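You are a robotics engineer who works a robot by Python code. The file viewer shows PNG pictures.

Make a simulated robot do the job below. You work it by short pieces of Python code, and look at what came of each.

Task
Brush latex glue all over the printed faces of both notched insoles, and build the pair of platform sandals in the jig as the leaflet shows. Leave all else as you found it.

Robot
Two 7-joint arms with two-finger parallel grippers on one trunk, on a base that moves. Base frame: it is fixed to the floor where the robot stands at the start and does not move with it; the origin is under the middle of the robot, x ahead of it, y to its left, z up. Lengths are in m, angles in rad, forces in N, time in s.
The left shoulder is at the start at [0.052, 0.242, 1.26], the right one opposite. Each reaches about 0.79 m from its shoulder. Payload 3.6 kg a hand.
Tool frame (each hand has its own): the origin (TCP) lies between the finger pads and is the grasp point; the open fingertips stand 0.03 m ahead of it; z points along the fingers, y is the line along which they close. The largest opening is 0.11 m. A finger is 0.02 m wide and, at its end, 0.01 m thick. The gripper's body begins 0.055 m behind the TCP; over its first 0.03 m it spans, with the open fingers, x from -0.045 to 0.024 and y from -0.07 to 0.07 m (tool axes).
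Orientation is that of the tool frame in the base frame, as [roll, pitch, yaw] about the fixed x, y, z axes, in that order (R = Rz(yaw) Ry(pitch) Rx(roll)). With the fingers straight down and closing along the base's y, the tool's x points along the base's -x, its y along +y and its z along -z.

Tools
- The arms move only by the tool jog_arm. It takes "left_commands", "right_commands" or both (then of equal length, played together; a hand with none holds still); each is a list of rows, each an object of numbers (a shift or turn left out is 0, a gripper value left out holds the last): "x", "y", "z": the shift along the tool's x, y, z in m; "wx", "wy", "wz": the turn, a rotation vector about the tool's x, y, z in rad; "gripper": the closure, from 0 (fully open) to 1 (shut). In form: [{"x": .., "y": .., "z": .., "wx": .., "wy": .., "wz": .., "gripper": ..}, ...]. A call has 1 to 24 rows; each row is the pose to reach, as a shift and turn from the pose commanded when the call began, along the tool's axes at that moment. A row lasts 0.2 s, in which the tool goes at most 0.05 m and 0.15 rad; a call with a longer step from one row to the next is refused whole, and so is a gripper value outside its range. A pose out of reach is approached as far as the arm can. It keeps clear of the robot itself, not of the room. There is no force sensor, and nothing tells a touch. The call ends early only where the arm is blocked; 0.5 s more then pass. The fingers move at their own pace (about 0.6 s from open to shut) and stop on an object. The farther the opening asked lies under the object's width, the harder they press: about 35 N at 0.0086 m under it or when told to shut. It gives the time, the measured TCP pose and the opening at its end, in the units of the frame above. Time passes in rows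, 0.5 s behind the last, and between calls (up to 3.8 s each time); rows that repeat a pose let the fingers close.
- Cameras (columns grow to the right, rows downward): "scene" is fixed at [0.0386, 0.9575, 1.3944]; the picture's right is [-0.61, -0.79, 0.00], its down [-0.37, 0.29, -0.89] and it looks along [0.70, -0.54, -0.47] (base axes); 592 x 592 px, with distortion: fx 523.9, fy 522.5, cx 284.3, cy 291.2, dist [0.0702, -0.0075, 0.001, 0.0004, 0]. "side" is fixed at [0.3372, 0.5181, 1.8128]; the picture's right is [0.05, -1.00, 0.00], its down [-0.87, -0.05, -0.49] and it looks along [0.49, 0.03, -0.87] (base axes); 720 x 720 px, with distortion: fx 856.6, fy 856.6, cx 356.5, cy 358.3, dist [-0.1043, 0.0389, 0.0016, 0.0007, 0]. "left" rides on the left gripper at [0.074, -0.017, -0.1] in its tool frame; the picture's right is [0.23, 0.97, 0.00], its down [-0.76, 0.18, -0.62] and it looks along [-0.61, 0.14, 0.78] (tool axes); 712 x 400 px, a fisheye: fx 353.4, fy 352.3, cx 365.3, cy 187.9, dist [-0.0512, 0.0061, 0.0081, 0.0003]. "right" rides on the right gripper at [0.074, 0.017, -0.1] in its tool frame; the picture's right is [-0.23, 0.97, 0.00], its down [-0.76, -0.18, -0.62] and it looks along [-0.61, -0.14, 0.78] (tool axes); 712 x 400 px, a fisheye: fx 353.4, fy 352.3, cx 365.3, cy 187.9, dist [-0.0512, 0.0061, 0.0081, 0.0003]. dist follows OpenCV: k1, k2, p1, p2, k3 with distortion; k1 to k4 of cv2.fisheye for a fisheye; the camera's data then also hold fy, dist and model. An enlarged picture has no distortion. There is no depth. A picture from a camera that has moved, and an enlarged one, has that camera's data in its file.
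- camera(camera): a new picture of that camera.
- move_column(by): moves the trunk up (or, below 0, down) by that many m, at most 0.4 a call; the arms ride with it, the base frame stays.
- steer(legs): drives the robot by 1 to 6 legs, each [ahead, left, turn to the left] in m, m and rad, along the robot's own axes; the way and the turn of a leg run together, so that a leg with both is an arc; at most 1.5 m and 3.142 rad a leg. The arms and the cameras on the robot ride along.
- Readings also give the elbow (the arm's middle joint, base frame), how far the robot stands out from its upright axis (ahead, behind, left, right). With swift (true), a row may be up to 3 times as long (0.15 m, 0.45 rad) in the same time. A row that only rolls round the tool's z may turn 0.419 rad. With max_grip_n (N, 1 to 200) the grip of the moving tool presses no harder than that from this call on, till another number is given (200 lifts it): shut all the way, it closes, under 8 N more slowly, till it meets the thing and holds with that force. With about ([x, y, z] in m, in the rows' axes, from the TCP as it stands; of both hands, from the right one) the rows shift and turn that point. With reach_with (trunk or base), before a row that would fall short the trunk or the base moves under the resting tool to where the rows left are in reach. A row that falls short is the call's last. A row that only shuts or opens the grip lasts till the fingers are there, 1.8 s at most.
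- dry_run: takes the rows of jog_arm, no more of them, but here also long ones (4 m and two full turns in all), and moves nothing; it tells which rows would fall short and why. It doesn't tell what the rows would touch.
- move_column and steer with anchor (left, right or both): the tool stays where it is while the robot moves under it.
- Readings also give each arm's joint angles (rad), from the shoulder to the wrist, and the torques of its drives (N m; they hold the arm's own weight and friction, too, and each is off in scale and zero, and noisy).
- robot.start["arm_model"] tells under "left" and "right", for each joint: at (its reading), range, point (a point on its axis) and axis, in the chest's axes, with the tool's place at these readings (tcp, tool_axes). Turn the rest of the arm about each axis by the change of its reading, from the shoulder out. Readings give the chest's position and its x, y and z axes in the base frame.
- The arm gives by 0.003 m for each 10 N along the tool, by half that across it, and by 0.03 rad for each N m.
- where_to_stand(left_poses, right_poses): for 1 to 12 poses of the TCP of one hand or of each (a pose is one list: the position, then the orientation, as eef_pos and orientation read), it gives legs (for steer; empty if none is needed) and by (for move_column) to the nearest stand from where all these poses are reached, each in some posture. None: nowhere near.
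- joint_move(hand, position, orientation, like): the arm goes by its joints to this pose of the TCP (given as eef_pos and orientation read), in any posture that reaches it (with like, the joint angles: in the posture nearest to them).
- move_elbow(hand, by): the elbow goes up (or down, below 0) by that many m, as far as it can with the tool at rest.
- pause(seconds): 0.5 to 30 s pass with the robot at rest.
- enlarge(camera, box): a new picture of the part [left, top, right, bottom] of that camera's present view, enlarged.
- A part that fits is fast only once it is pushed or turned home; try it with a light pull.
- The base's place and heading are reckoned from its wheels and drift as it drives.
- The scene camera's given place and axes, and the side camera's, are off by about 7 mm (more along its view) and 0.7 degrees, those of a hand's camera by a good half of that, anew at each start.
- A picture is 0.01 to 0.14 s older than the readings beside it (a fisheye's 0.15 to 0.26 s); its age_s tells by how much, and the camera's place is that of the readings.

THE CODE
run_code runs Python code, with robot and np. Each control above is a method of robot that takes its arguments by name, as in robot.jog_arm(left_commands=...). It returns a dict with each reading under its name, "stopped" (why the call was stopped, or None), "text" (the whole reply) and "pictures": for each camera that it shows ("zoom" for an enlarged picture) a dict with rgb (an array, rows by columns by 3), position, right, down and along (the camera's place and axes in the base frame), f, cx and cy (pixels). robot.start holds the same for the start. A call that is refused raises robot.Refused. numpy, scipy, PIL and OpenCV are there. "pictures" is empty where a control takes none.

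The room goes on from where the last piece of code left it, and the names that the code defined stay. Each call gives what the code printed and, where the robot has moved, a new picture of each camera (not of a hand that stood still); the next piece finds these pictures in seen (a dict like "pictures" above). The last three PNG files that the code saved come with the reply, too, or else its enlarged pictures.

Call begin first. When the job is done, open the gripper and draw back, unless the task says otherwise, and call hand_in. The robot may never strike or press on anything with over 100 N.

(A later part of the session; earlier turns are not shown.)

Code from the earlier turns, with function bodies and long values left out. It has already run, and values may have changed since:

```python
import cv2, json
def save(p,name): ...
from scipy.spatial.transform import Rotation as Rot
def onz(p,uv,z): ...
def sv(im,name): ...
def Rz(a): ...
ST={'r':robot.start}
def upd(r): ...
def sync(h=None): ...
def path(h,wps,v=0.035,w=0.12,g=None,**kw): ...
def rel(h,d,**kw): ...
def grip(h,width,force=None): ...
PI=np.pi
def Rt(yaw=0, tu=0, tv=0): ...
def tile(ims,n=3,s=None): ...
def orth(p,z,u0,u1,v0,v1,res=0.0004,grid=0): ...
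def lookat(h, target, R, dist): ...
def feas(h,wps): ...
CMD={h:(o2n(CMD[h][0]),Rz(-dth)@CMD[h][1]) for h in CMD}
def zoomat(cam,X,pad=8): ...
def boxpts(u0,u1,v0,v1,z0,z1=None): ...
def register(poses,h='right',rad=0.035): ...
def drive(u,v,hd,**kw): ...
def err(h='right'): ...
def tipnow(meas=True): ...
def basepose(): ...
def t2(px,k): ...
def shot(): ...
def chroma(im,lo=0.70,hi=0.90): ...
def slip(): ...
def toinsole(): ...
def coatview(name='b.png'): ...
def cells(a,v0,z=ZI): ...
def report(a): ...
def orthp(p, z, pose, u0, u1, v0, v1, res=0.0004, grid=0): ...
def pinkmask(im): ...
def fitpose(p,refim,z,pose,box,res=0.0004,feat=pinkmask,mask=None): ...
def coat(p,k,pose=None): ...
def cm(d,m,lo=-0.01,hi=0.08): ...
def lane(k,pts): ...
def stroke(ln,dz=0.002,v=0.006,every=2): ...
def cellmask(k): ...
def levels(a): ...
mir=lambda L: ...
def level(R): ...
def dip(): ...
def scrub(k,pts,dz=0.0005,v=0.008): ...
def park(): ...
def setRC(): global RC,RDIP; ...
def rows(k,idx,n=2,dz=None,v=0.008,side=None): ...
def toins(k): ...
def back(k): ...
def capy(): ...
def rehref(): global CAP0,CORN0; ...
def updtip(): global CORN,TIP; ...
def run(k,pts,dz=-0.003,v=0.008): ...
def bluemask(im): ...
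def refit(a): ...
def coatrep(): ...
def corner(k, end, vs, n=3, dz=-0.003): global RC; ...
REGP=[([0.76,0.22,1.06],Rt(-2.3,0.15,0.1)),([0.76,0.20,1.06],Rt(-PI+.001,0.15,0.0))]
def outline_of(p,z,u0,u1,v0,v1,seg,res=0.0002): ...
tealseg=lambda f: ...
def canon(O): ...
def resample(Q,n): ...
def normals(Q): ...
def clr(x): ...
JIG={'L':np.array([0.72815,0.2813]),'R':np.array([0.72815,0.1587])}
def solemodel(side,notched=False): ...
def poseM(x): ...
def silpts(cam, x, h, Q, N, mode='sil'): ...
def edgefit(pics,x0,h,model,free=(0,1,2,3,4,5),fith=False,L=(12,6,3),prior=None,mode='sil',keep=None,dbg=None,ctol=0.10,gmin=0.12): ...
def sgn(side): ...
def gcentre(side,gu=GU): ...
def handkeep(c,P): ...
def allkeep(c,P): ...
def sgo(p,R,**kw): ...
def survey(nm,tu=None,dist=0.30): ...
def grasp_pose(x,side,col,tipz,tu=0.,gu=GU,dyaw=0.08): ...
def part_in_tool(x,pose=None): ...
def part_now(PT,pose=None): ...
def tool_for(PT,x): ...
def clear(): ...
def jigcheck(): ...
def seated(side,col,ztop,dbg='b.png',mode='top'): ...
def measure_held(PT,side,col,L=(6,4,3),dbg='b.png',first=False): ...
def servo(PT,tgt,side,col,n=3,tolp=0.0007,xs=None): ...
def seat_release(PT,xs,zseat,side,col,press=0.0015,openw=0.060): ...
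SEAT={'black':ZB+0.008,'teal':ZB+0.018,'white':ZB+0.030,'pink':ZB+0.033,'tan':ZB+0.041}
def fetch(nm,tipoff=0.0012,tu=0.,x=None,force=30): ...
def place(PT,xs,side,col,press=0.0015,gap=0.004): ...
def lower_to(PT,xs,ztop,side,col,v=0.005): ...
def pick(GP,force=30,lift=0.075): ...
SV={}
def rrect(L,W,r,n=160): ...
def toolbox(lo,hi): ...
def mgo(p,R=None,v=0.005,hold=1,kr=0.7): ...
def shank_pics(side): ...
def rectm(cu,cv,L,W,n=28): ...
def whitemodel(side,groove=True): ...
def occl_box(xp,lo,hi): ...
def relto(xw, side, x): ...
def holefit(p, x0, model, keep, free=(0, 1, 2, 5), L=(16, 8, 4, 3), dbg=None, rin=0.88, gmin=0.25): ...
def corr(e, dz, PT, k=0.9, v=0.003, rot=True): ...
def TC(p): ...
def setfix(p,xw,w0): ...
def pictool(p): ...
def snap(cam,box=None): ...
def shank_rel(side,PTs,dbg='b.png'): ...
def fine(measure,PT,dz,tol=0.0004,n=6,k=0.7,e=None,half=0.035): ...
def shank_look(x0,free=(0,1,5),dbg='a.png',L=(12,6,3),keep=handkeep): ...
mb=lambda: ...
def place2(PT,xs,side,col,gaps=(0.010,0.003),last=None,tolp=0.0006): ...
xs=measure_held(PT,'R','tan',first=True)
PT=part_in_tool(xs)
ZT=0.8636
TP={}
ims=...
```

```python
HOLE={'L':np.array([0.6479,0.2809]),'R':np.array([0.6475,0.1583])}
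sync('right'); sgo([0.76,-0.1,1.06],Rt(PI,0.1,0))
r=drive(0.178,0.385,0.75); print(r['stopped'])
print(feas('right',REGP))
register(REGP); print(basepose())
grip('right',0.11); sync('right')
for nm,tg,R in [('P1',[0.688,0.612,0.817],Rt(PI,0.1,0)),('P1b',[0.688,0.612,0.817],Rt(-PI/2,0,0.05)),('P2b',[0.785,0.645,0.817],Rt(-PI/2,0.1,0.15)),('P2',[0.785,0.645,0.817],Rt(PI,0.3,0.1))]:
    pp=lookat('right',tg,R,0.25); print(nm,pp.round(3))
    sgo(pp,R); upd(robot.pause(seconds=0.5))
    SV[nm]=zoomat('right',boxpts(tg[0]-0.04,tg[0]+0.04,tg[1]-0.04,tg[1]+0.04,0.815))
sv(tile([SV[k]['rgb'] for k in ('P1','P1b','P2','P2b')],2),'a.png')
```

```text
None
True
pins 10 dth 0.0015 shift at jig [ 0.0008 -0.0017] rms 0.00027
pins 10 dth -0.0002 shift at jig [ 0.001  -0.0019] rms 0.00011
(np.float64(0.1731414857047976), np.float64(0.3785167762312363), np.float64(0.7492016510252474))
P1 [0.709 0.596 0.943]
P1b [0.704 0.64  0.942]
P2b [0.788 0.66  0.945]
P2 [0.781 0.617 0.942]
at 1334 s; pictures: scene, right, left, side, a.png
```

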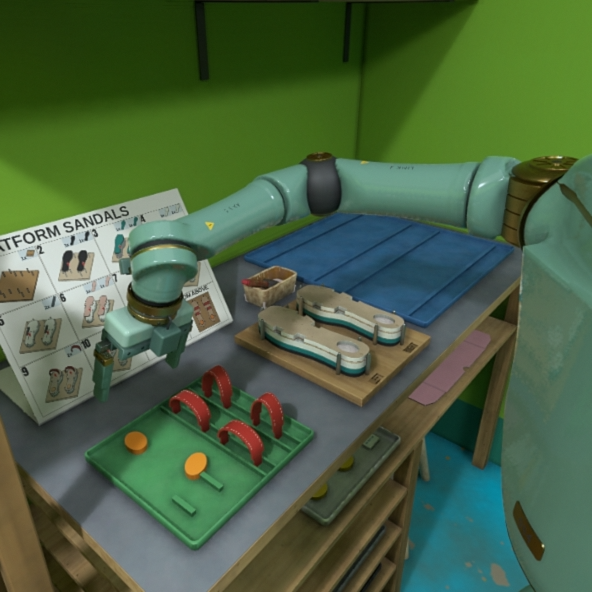

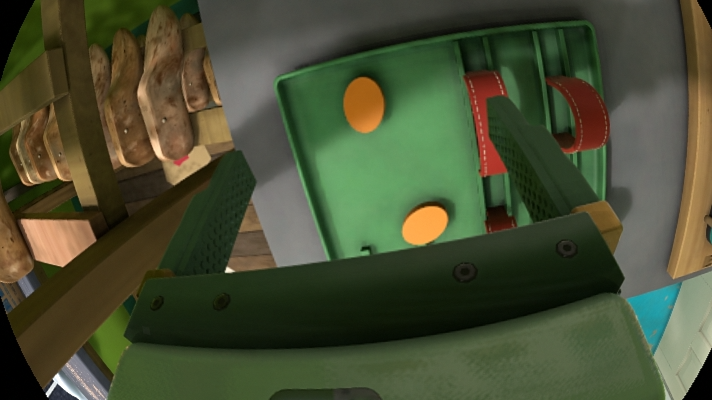

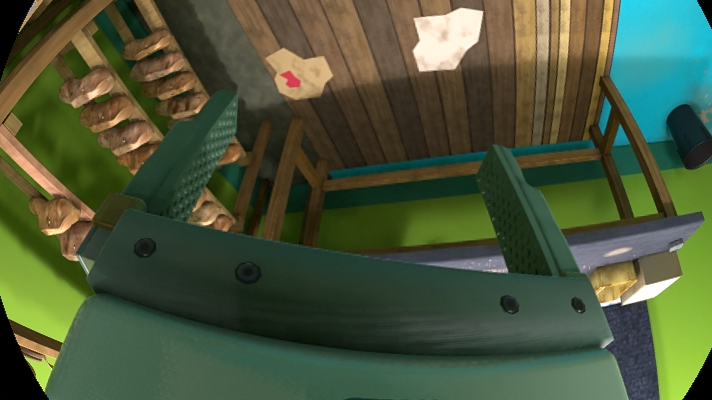

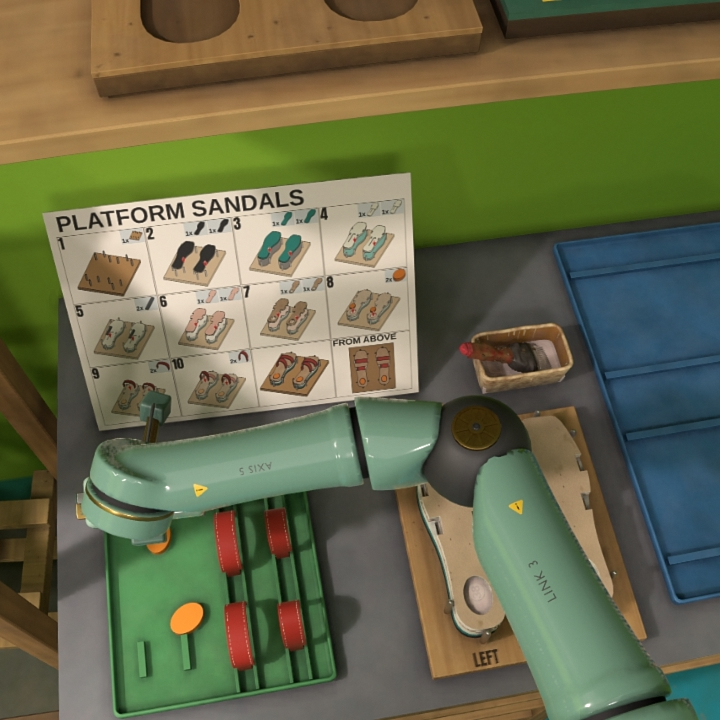

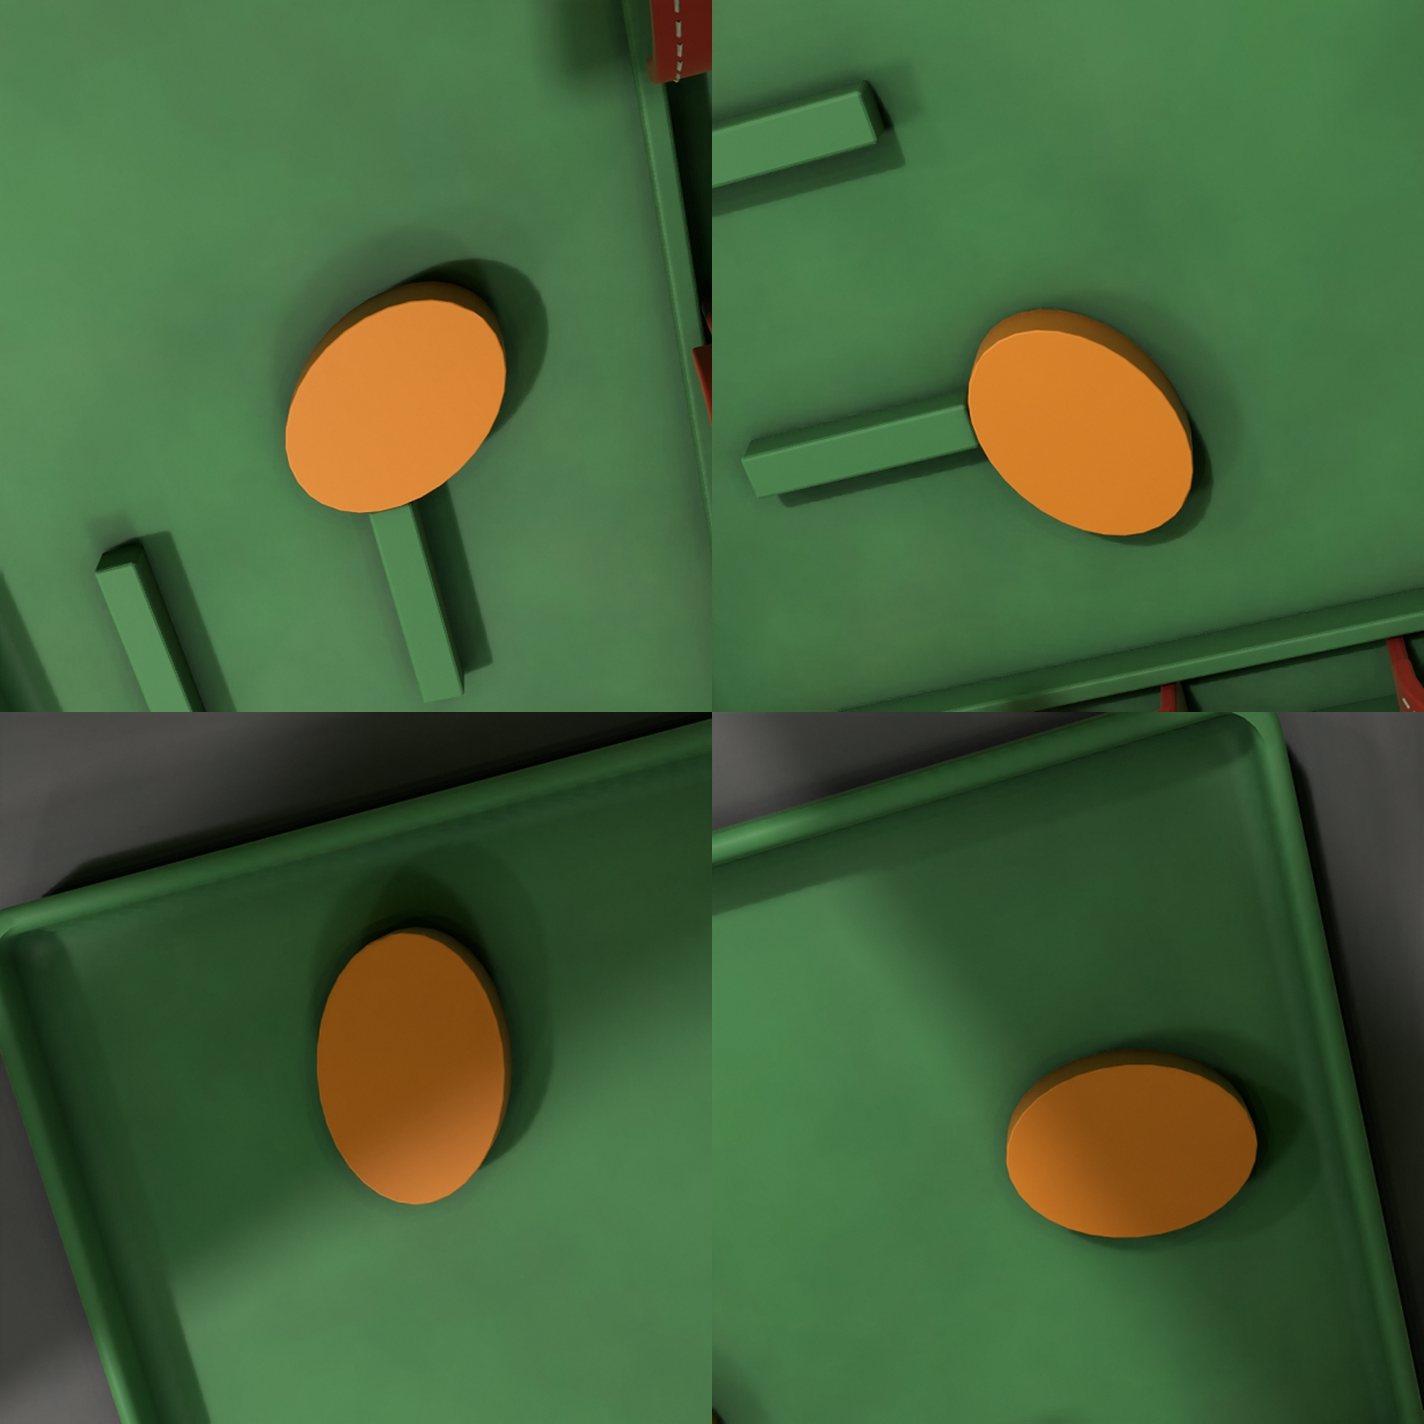

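```python
def ell(a,b,n=120):
    t=np.linspace(0,2*PI,400,endpoint=False); Q=resample(np.c_[a/2*np.cos(t),b/2*np.sin(t)],n); return Q,normals(Q)
def blob(p,z):
    im=p['rgb'].astype(float); m=((im[...,0]>1.25*im[...,1])&(im[...,1]>1.5*im[...,2])&(im[...,0]>70)).astype(np.uint8)
    n,lab,st,cen=cv2.connectedComponentsWithStats(m); k=1+st[1:,4].argmax(); ys,xs_=np.nonzero(lab==k); P=onz(TC(p),np.c_[xs_,ys][::20].astype(float),z)[:,:2]
    c=P.mean(0); w,V=np.linalg.eigh(np.cov((P-c).T)); a=np.arctan(V[1,1]/V[0,1]); return np.r_[c,z,0,0,a]
GP_=[zoomat('side',boxpts(0.655,0.72,0.575,0.64,0.815)),zoomat('scene',boxpts(0.655,0.72,0.575,0.64,0.815))]
for a_,b_ in((0.042,0.030),(0.0415,0.0297),(0.0425,0.0305)):
    x,info=edgefit(GP_,blob(GP_[0],0.817),0.009,ell(a_,b_),free=(0,1,2,5),fith=True,L=(20,10,5,3),ctol=0.2,gmin=0.1,dbg='a.png'); print(a_,x.round(4),info['n'],info['inl'],info['med'])
PAD=ell(0.042,0.030)
for k in('P1','P1b','P2','P2b'):
    x,info=edgefit([SV[k]],blob(SV[k],0.817),0.009,PAD,free=(0,1,2,5),L=(20,10,5,3),ctol=0.2,gmin=0.1,dbg='b.png'); print(k,x.round(4),info['n'],info['inl'],info['med'])
```

```text
0.042 [ 0.6869  0.6056  0.8153  0.      0.     -0.9723  0.0084] [112, 108] 0.78 0.44
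0.0415 [ 0.6866  0.6057  0.8158  0.      0.     -0.9894  0.009 ] [112, 109] 0.95 0.39
0.0425 [ 0.6872  0.6055  0.8145  0.      0.     -0.9553  0.0076] [97, 109] 0.62 0.8
P1 [ 0.6843  0.6097  0.8109  0.      0.     -0.9846  0.009 ] [120] 0.97 0.15
P1b [ 0.6853  0.6062  0.8136  0.      0.     -0.9989  0.009 ] [120] 0.98 0.12
P2 [ 0.7888  0.6366  0.8123  0.      0.     -0.1949  0.009 ] [120] 0.98 0.11
P2b [ 0.7899  0.6354  0.813   0.      0.     -0.1895  0.009 ] [120] 0.98 0.13
at 1334 s; pictures: a.png, b.png
```

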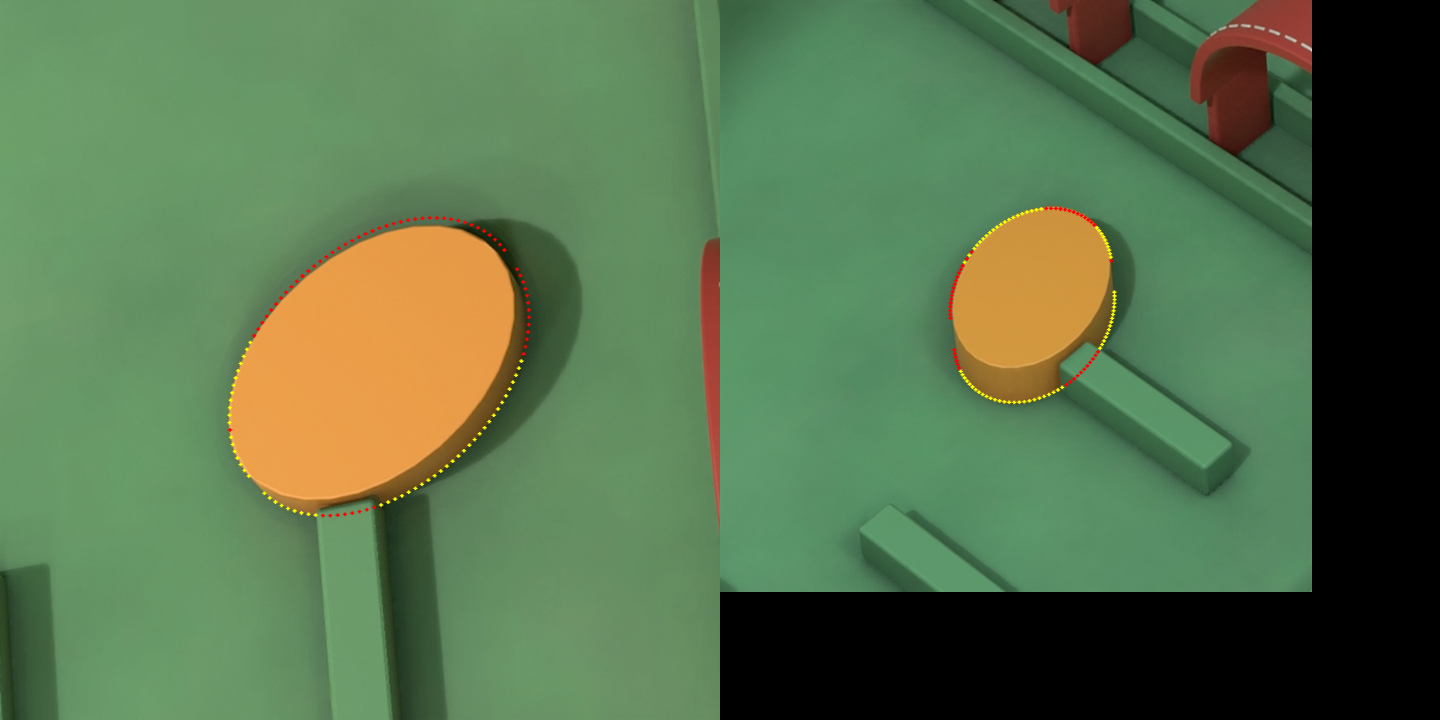

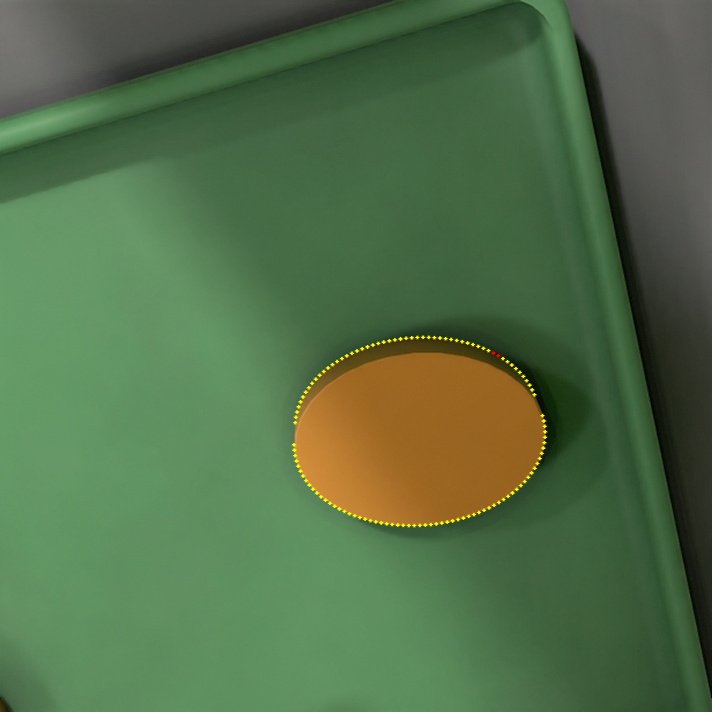

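```python
PAD=ell(0.0413,0.0295); HP=0.009
def pad_look(x0,free=(0,1,5),dbg='a.png',L=(14,7,3)):
    upd(robot.pause(seconds=0.5))
    p=zoomat('right',boxpts(x0[0]-0.035,x0[0]+0.035,x0[1]-0.035,x0[1]+0.035,x0[2])); ST['sp']=p
    x,info=edgefit([p],x0,HP,PAD,free=free,L=L,ctol=0.2,gmin=0.08,keep=handkeep,dbg=dbg)
    t,R=p['tool']; print('pad',x[[0,1,2,5]].round(4),'in tool',((x[:3]-t)@R*1000).round(1),info['n'],info['inl'],info['med']); return x[:6]
XP={}
for k in('P1','P1b','P2','P2b'):
    x,info=edgefit([SV[k]],blob(SV[k],0.817),HP,PAD,free=(0,1,2,5),L=(20,10,5,3),ctol=0.2,gmin=0.1); XP[k]=x[:6]; print(k,x.round(4),info['n'],info['inl'],info['med'])
xp=(XP['P2']+XP['P2b'])/2; xp[2]=0.8163
RP=Rz(xp[5])@Rt(PI)
grip('right',0.042); sync('right')
wps=[([xp[0],xp[1],0.90],RP),([xp[0],xp[1],xp[2]+0.03+0.008],RP,0.012)]
if feas('right',[(w[0],RP) for w in wps]+[([xp[0],xp[1],0.84],RP)]):
    path('right',wps); print(err())
    xp2=pad_look(xp,free=(0,1,2,5)); xp=pad_look(xp)
    save(zoomat('scene',toolbox([-0.03,-0.03,0],[0.03,0.03,0.05])),'b.png')
```

```text
P1 [ 0.6857  0.6093  0.8147  0.      0.     -0.9862  0.009 ] [120] 0.98 0.16
P1b [ 0.6859  0.6077  0.8174  0.      0.     -0.9969  0.009 ] [120] 0.99 0.12
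P2 [ 0.7893  0.6358  0.8164  0.      0.     -0.1941  0.009 ] [120] 0.98 0.13
P2b [ 0.79    0.6367  0.817   0.      0.     -0.1894  0.009 ] [120] 0.98 0.12
[-0.1  1.2 -2.  -1.6  0.3 -0. ]
pad [ 0.7907  0.6368  0.8141 -0.1946] in tool [-0.9  2.  39.2] [120] 1.0 0.15
pad [ 0.7916  0.6366  0.8163 -0.2263] in tool [-0.1  1.9 37.1] [120] 0.56 0.7
at 1339 s; pictures: scene, right, side, a.png, b.png
```

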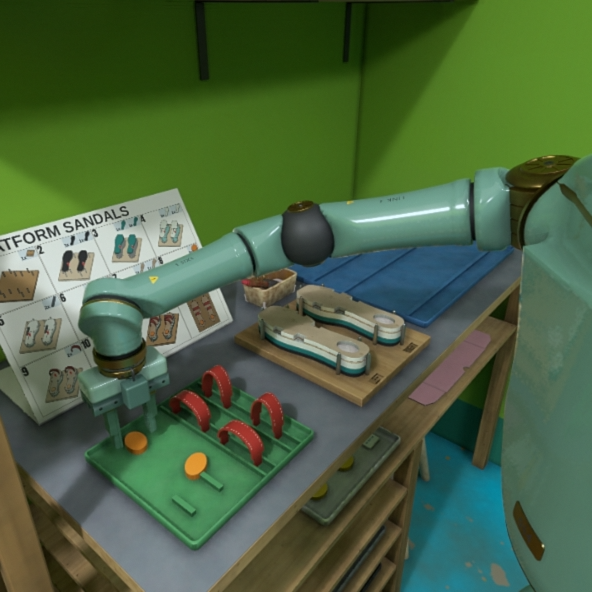

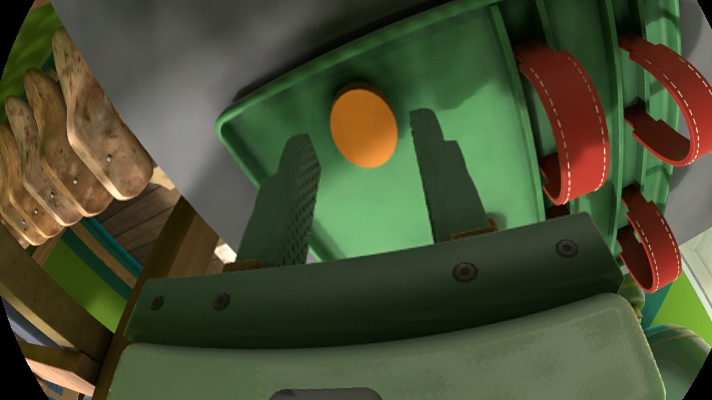

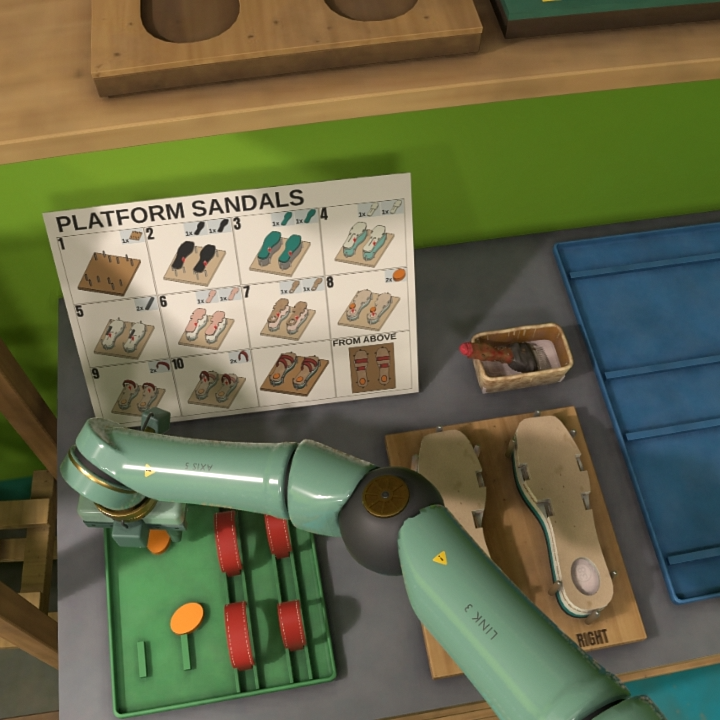

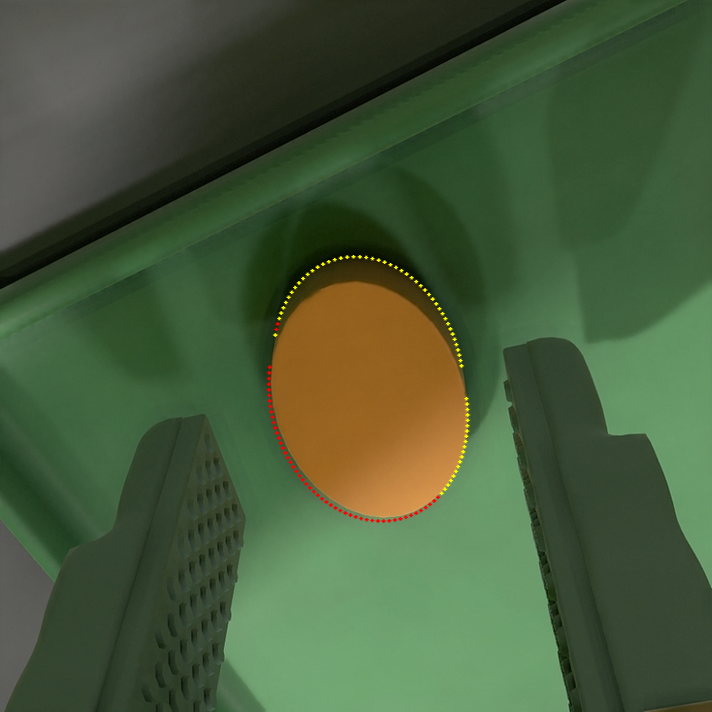

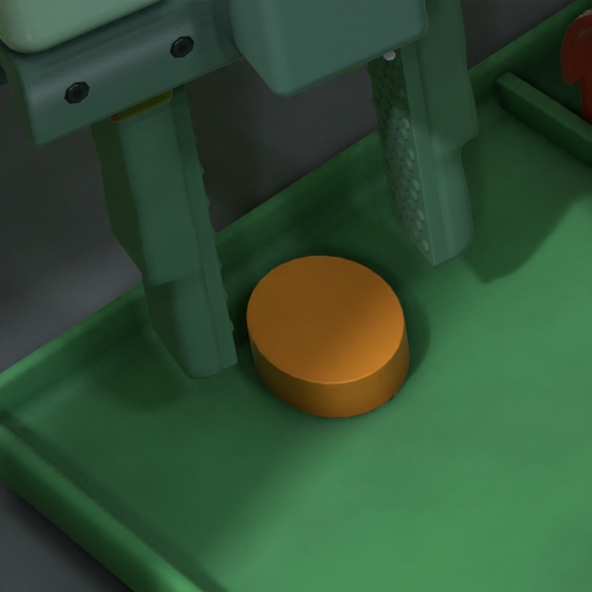

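```python
rel('right',[0,0,-0.0133],v=0.003,hold=1); upd(robot.pause(seconds=0.5))
xp=pad_look(xp2,free=(0,1,2,5),L=(8,4,3))
grip('right',0.0,force=16); upd(robot.pause(seconds=0.5)); print('w',ST['r']['right_gripper_width'])
a=zoomat('scene',toolbox([-0.03,-0.03,0],[0.03,0.03,0.04])); PTp=part_in_tool(xp,ST['sp']['tool'])
rel('right',[0,0,0.015],v=0.004,hold=1)
xp=pad_look(part_now(PTp),free=(0,1,2,5),L=(12,6,3)); PTp=part_in_tool(xp,ST['sp']['tool']); print('w',ST['r']['right_gripper_width'])
x,i2=edgefit([ST['sp']],xp,HP,PAD,free=(0,1,2,3,4,5),L=(3,3),ctol=0.2,gmin=0.06,keep=handkeep); print(x,i2)
b=zoomat('scene',toolbox([-0.03,-0.03,0],[0.03,0.03,0.04])); sv(tile([a['rgb'],b['rgb']],2),'b.png')
```

```text
pad [ 0.7904  0.6364  0.8142 -0.1954] in tool [-1.6  1.6 25.5] [120] 0.98 0.23
w 0.0293
pad [ 0.7909  0.637   0.8303 -0.1887] in tool [-1.8  1.4 25.1] [91] 0.98 0.27
w 0.0293
[ 0.7907  0.637   0.8297  0.0103  0.0205 -0.1849  0.009 ] {'n': [91], 'inl': 0.98, 'med': 0.19, 'sd': array([ 0.11,  0.11,  0.36, 11.27, 12.33,  5.02,  0.  ])}
at 1344 s; pictures: scene, right, side, a.png, b.png
```

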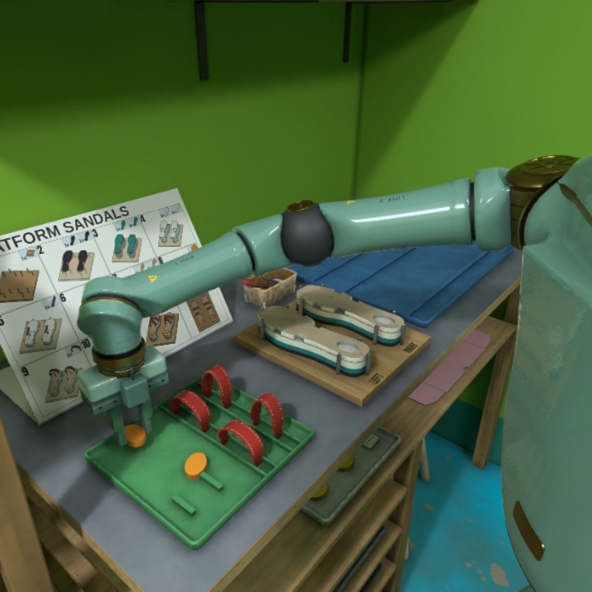

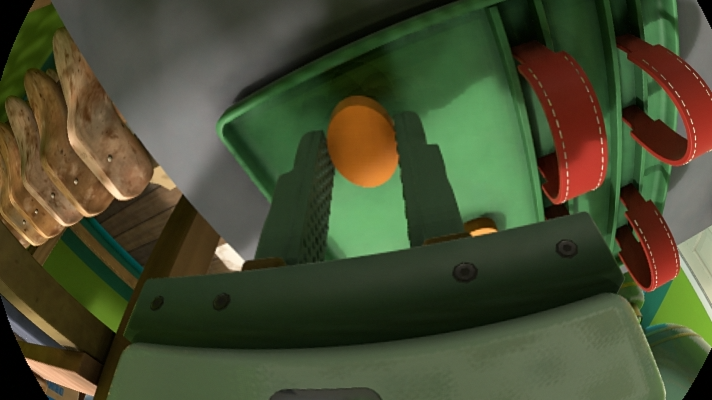

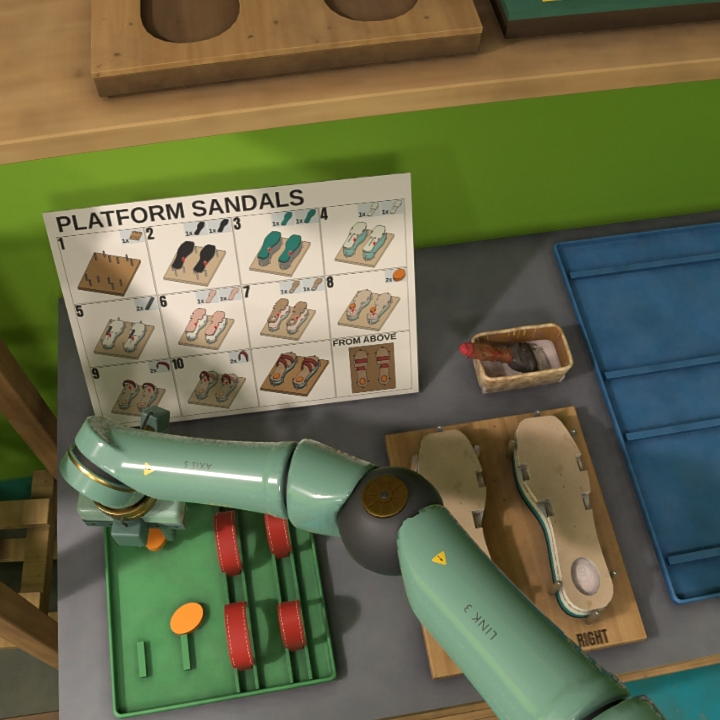

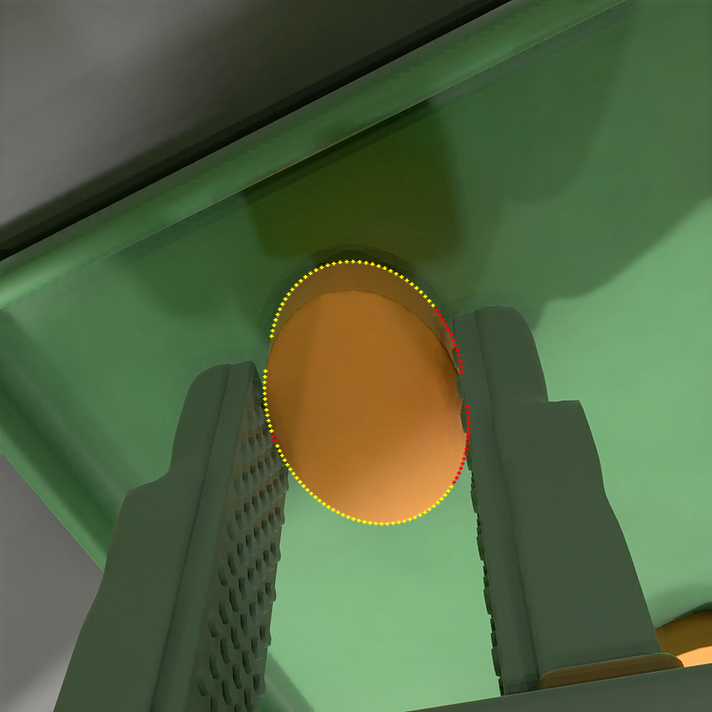

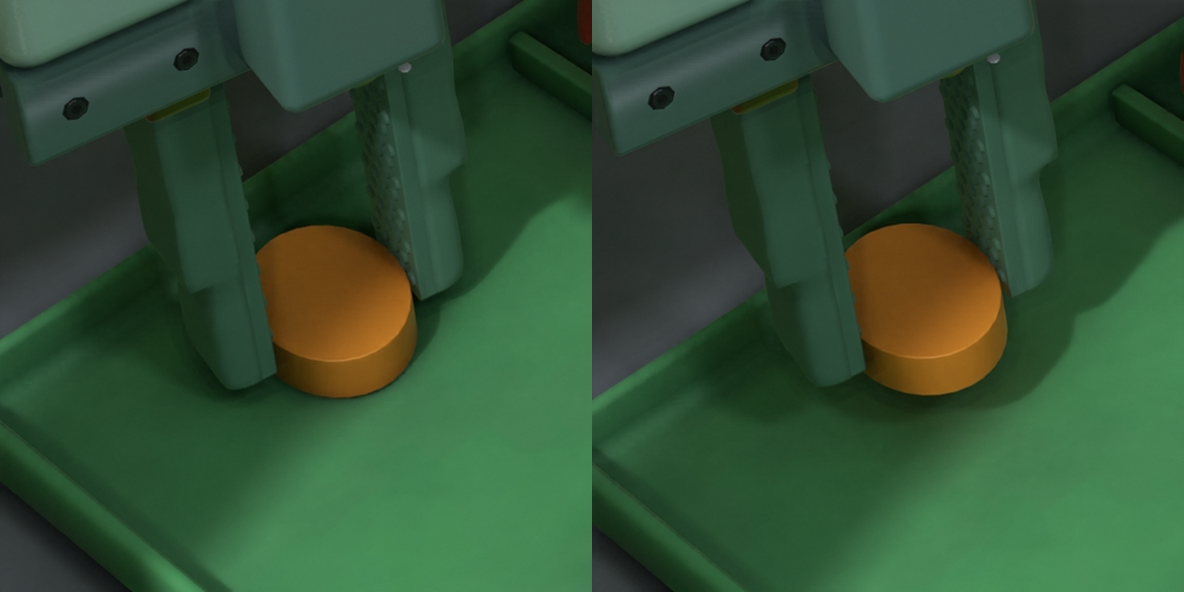

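```python
TANX={'L':np.r_[JIG['L']+[0.0005,-0.0003],ZT,0,0,0.0025],'R':np.r_[JIG['R']+[0.0001,-0.0006],ZT,0,0,0.0007]}
def tanmodel(side,umax=0.2):
    Q,N=solemodel(side,True); ok=Q[:,0]<umax; Qh,Nh=ell(0.0436,0.0319,90)
    c=Rz(TANX[side][5])[:2,:2].T@(HOLE[side]-TANX[side][:2])
    return np.vstack([Q[ok],Qh+c]),np.vstack([N[ok],-Nh])
def relto2(xw,w0,x):
    tw,Rw=poseM(xw); t0,R0=poseM(w0); t,R=poseM(x); Rr=R0@Rw.T; return np.r_[Rr@(t-tw)+t0,Rot.from_matrix(Rr@R).as_euler('xyz')]
def occl_pad(xp):
    def kp(c,P):
        ok=allkeep(c,P); t,R=poseM(xp); L=(P-t)@R; o=(c['position']-t)@R
        for z in(0,-0.0045,-0.009):
            s=(z-o[2])/(L[:,2]-o[2]); q=o+(L-o)*s[:,None]; ok&=~(((q[:,0]/0.0218)**2+(q[:,1]/0.0159)**2<1)&(s<1.0))
        return ok
    return kp
def pad_rel(side,PTp):
    g=HOLE[side]; w0=TANX[side]
    pw=zoomat('right',boxpts(g[0]-0.04,g[0]+0.06,g[1]-0.035,g[1]+0.035,ZT)); x0=part_now(PTp,pw['tool'])
    xw,iw=edgefit([pw],w0,0.0,tanmodel(side),free=(0,1,2,5),mode='top',L=(14,8,4,3),ctol=0.07,gmin=0.15,keep=occl_pad(x0),dbg='a.png')
    xr=relto2(xw[:6],w0,x0); tg=np.r_[g,ZT+HP,0,0,w0[5]]; e=xr-tg
    ps=zoomat('scene',boxpts(g[0]-0.03,g[0]+0.03,g[1]-0.025,g[1]+0.025,ZT,ZT+0.018))
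    x,i2=edgefit([ps,setfix(pw,xw[:6],w0)],xr,HP,PAD,free=(0,1,2,5),L=(10,5,3),ctol=0.2,gmin=0.1,keep=allkeep,dbg='b.png'); e2=x[:6]-tg
    print('tan',((xw[:6]-w0)*1000).round(1),iw['n'],iw['inl'],'hand only',(e*1000).round(1),'joint',(e2*1000).round(1),i2['n'],i2['inl']); ST['e']=(e,e2); return (e+e2)/2
def pad_carry(side,PTp):
    tgt=np.r_[HOLE[side],ZT+HP+0.010,0,0,0.002]
    p_,R_=tool_for(PTp,tgt); p0=CMD['right'][0]
    wps=[([p0[0],p0[1],0.945],None,0.02),([0.70,0.42,0.945],R_),([p_[0],p_[1],0.945],R_),(p_+[0,0,0.008],R_,0.012)]
    if not feas('right',[(w[0],CMD['right'][1] if w[1] is None else w[1]) for w in wps]): raise RuntimeError('way')
    path('right',wps); upd(robot.pause(seconds=0.5)); print(err()); mgo(p_,R_)
pad_carry('L',PTp); e=pad_rel('L',PTp)
```

```text
[ 0.2 -1.1 -2.2 -1.5 -3.2  0.4]
mgo err [ 0.7 -0.2  0.9 -1.5 -3.2  0.4]
tan [-0.3 -0.5 -1.   0.   0.   0.3] [60] 0.9 hand only [ 2.3  1.7 12.1 -0.9 -2.8  0.7] joint [ 2.3  1.8 11.9 -0.9 -2.8  0.1] [37, 92] 0.78
at 1350 s; pictures: scene, right, side, a.png, b.png
```

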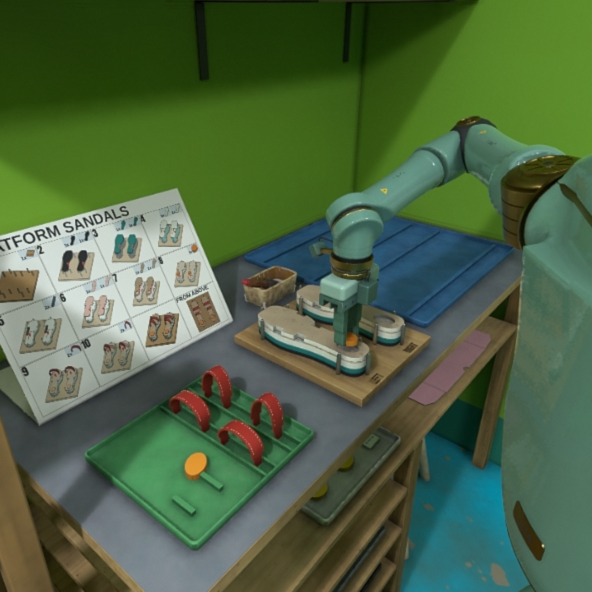

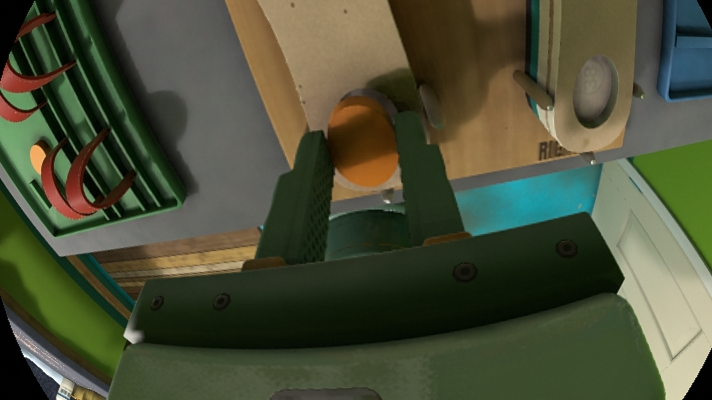

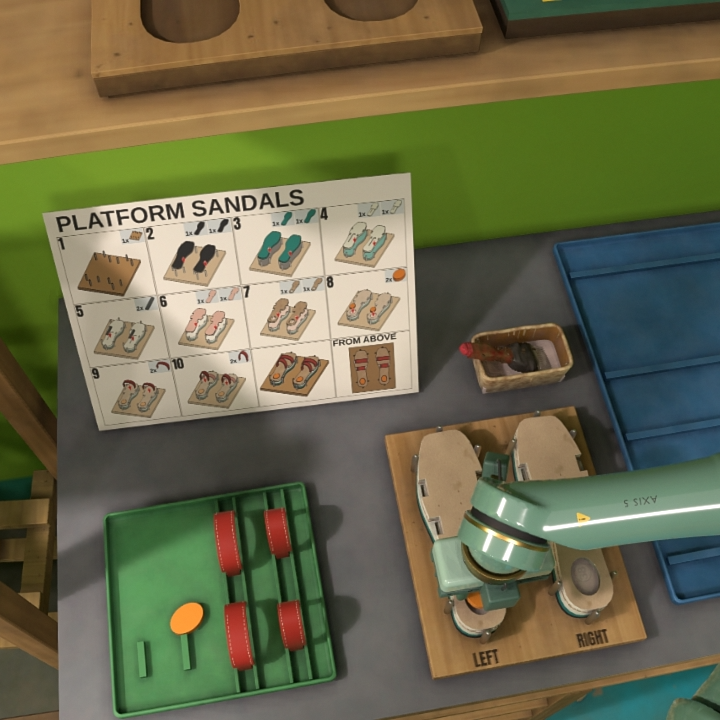

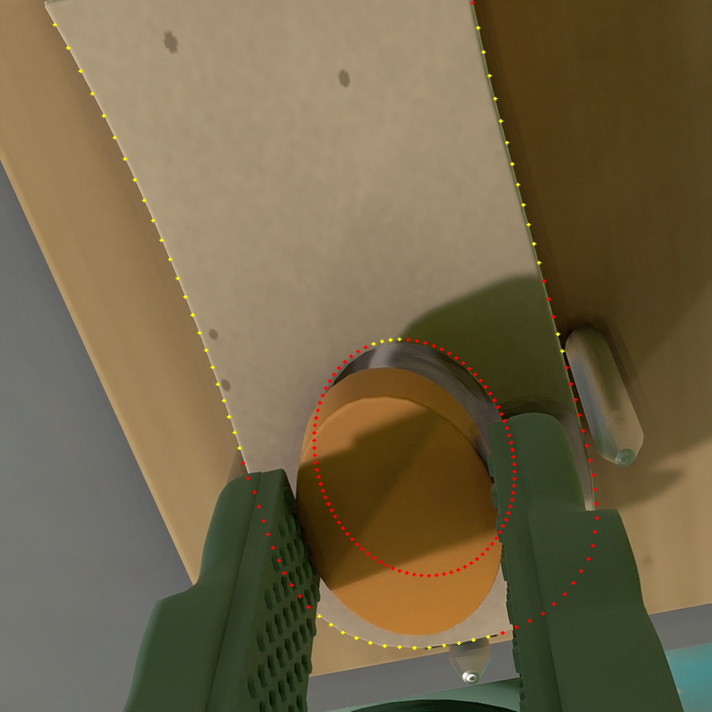

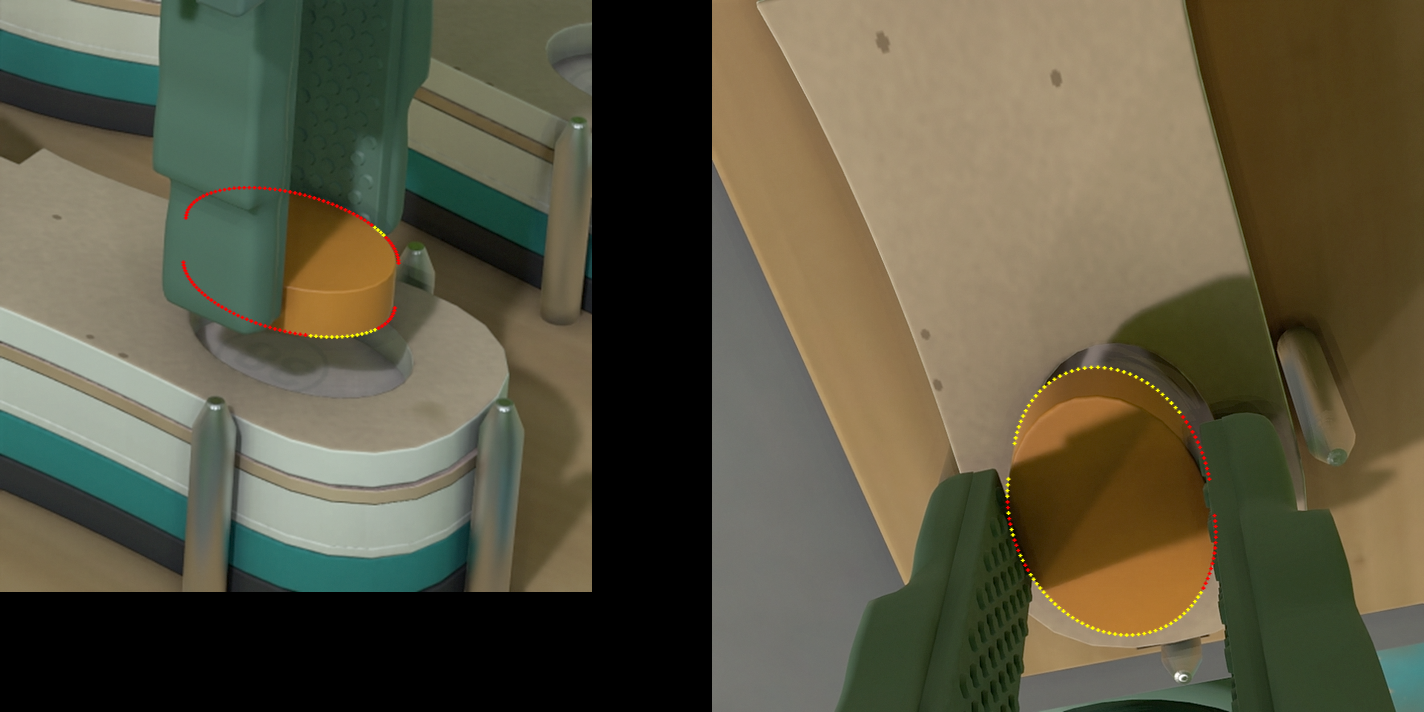

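```python
mp=lambda:pad_rel('L',PTp)
corr(e,0.004,PTp,v=0.003,rot=False); e=fine(mp,PTp,0.0012,n=7,half=0.004); print(e*1000)
g=HOLE['L']; BX=boxpts(g[0]-0.03,g[0]+0.03,g[1]-0.025,g[1]+0.025,ZT,ZT+0.01)
sv(tile([zoomat(c,BX)['rgb'] for c in('scene','right','side')],3,0.75),'c.png')
```

```text
tan [-0.9  0.1 -0.9  0.   0.  -0.4] [68] 0.71 hand only [ 0.5 -0.4  5.2 -2.  -2.1  1.9] joint [ 0.2 -0.3  4.6 -2.  -2.1  2.9] [33, 91] 0.87
tan [-0.7  0.6 -1.7  0.   0.   0.5] [58] 0.81 hand only [ 0.5  0.3  2.4  0.8 -0.8  1.7] joint [ 0.2  0.4  1.8  0.8 -0.8  4.3] [34, 91] 0.9
tan [-2.5  0.3 -1.9  0.   0.   1.9] [71] 0.72 hand only [-0.  -0.1  2.1 -0.7 -0.7  0.4] joint [-0.4  0.   1.5 -0.7 -0.7  2.3] [46, 91] 0.86
[-0.1987 -0.0286  1.8136 -0.6699 -0.6756  1.3364]
at 1355 s; pictures: scene, right, side, a.png, b.png, c.png
```

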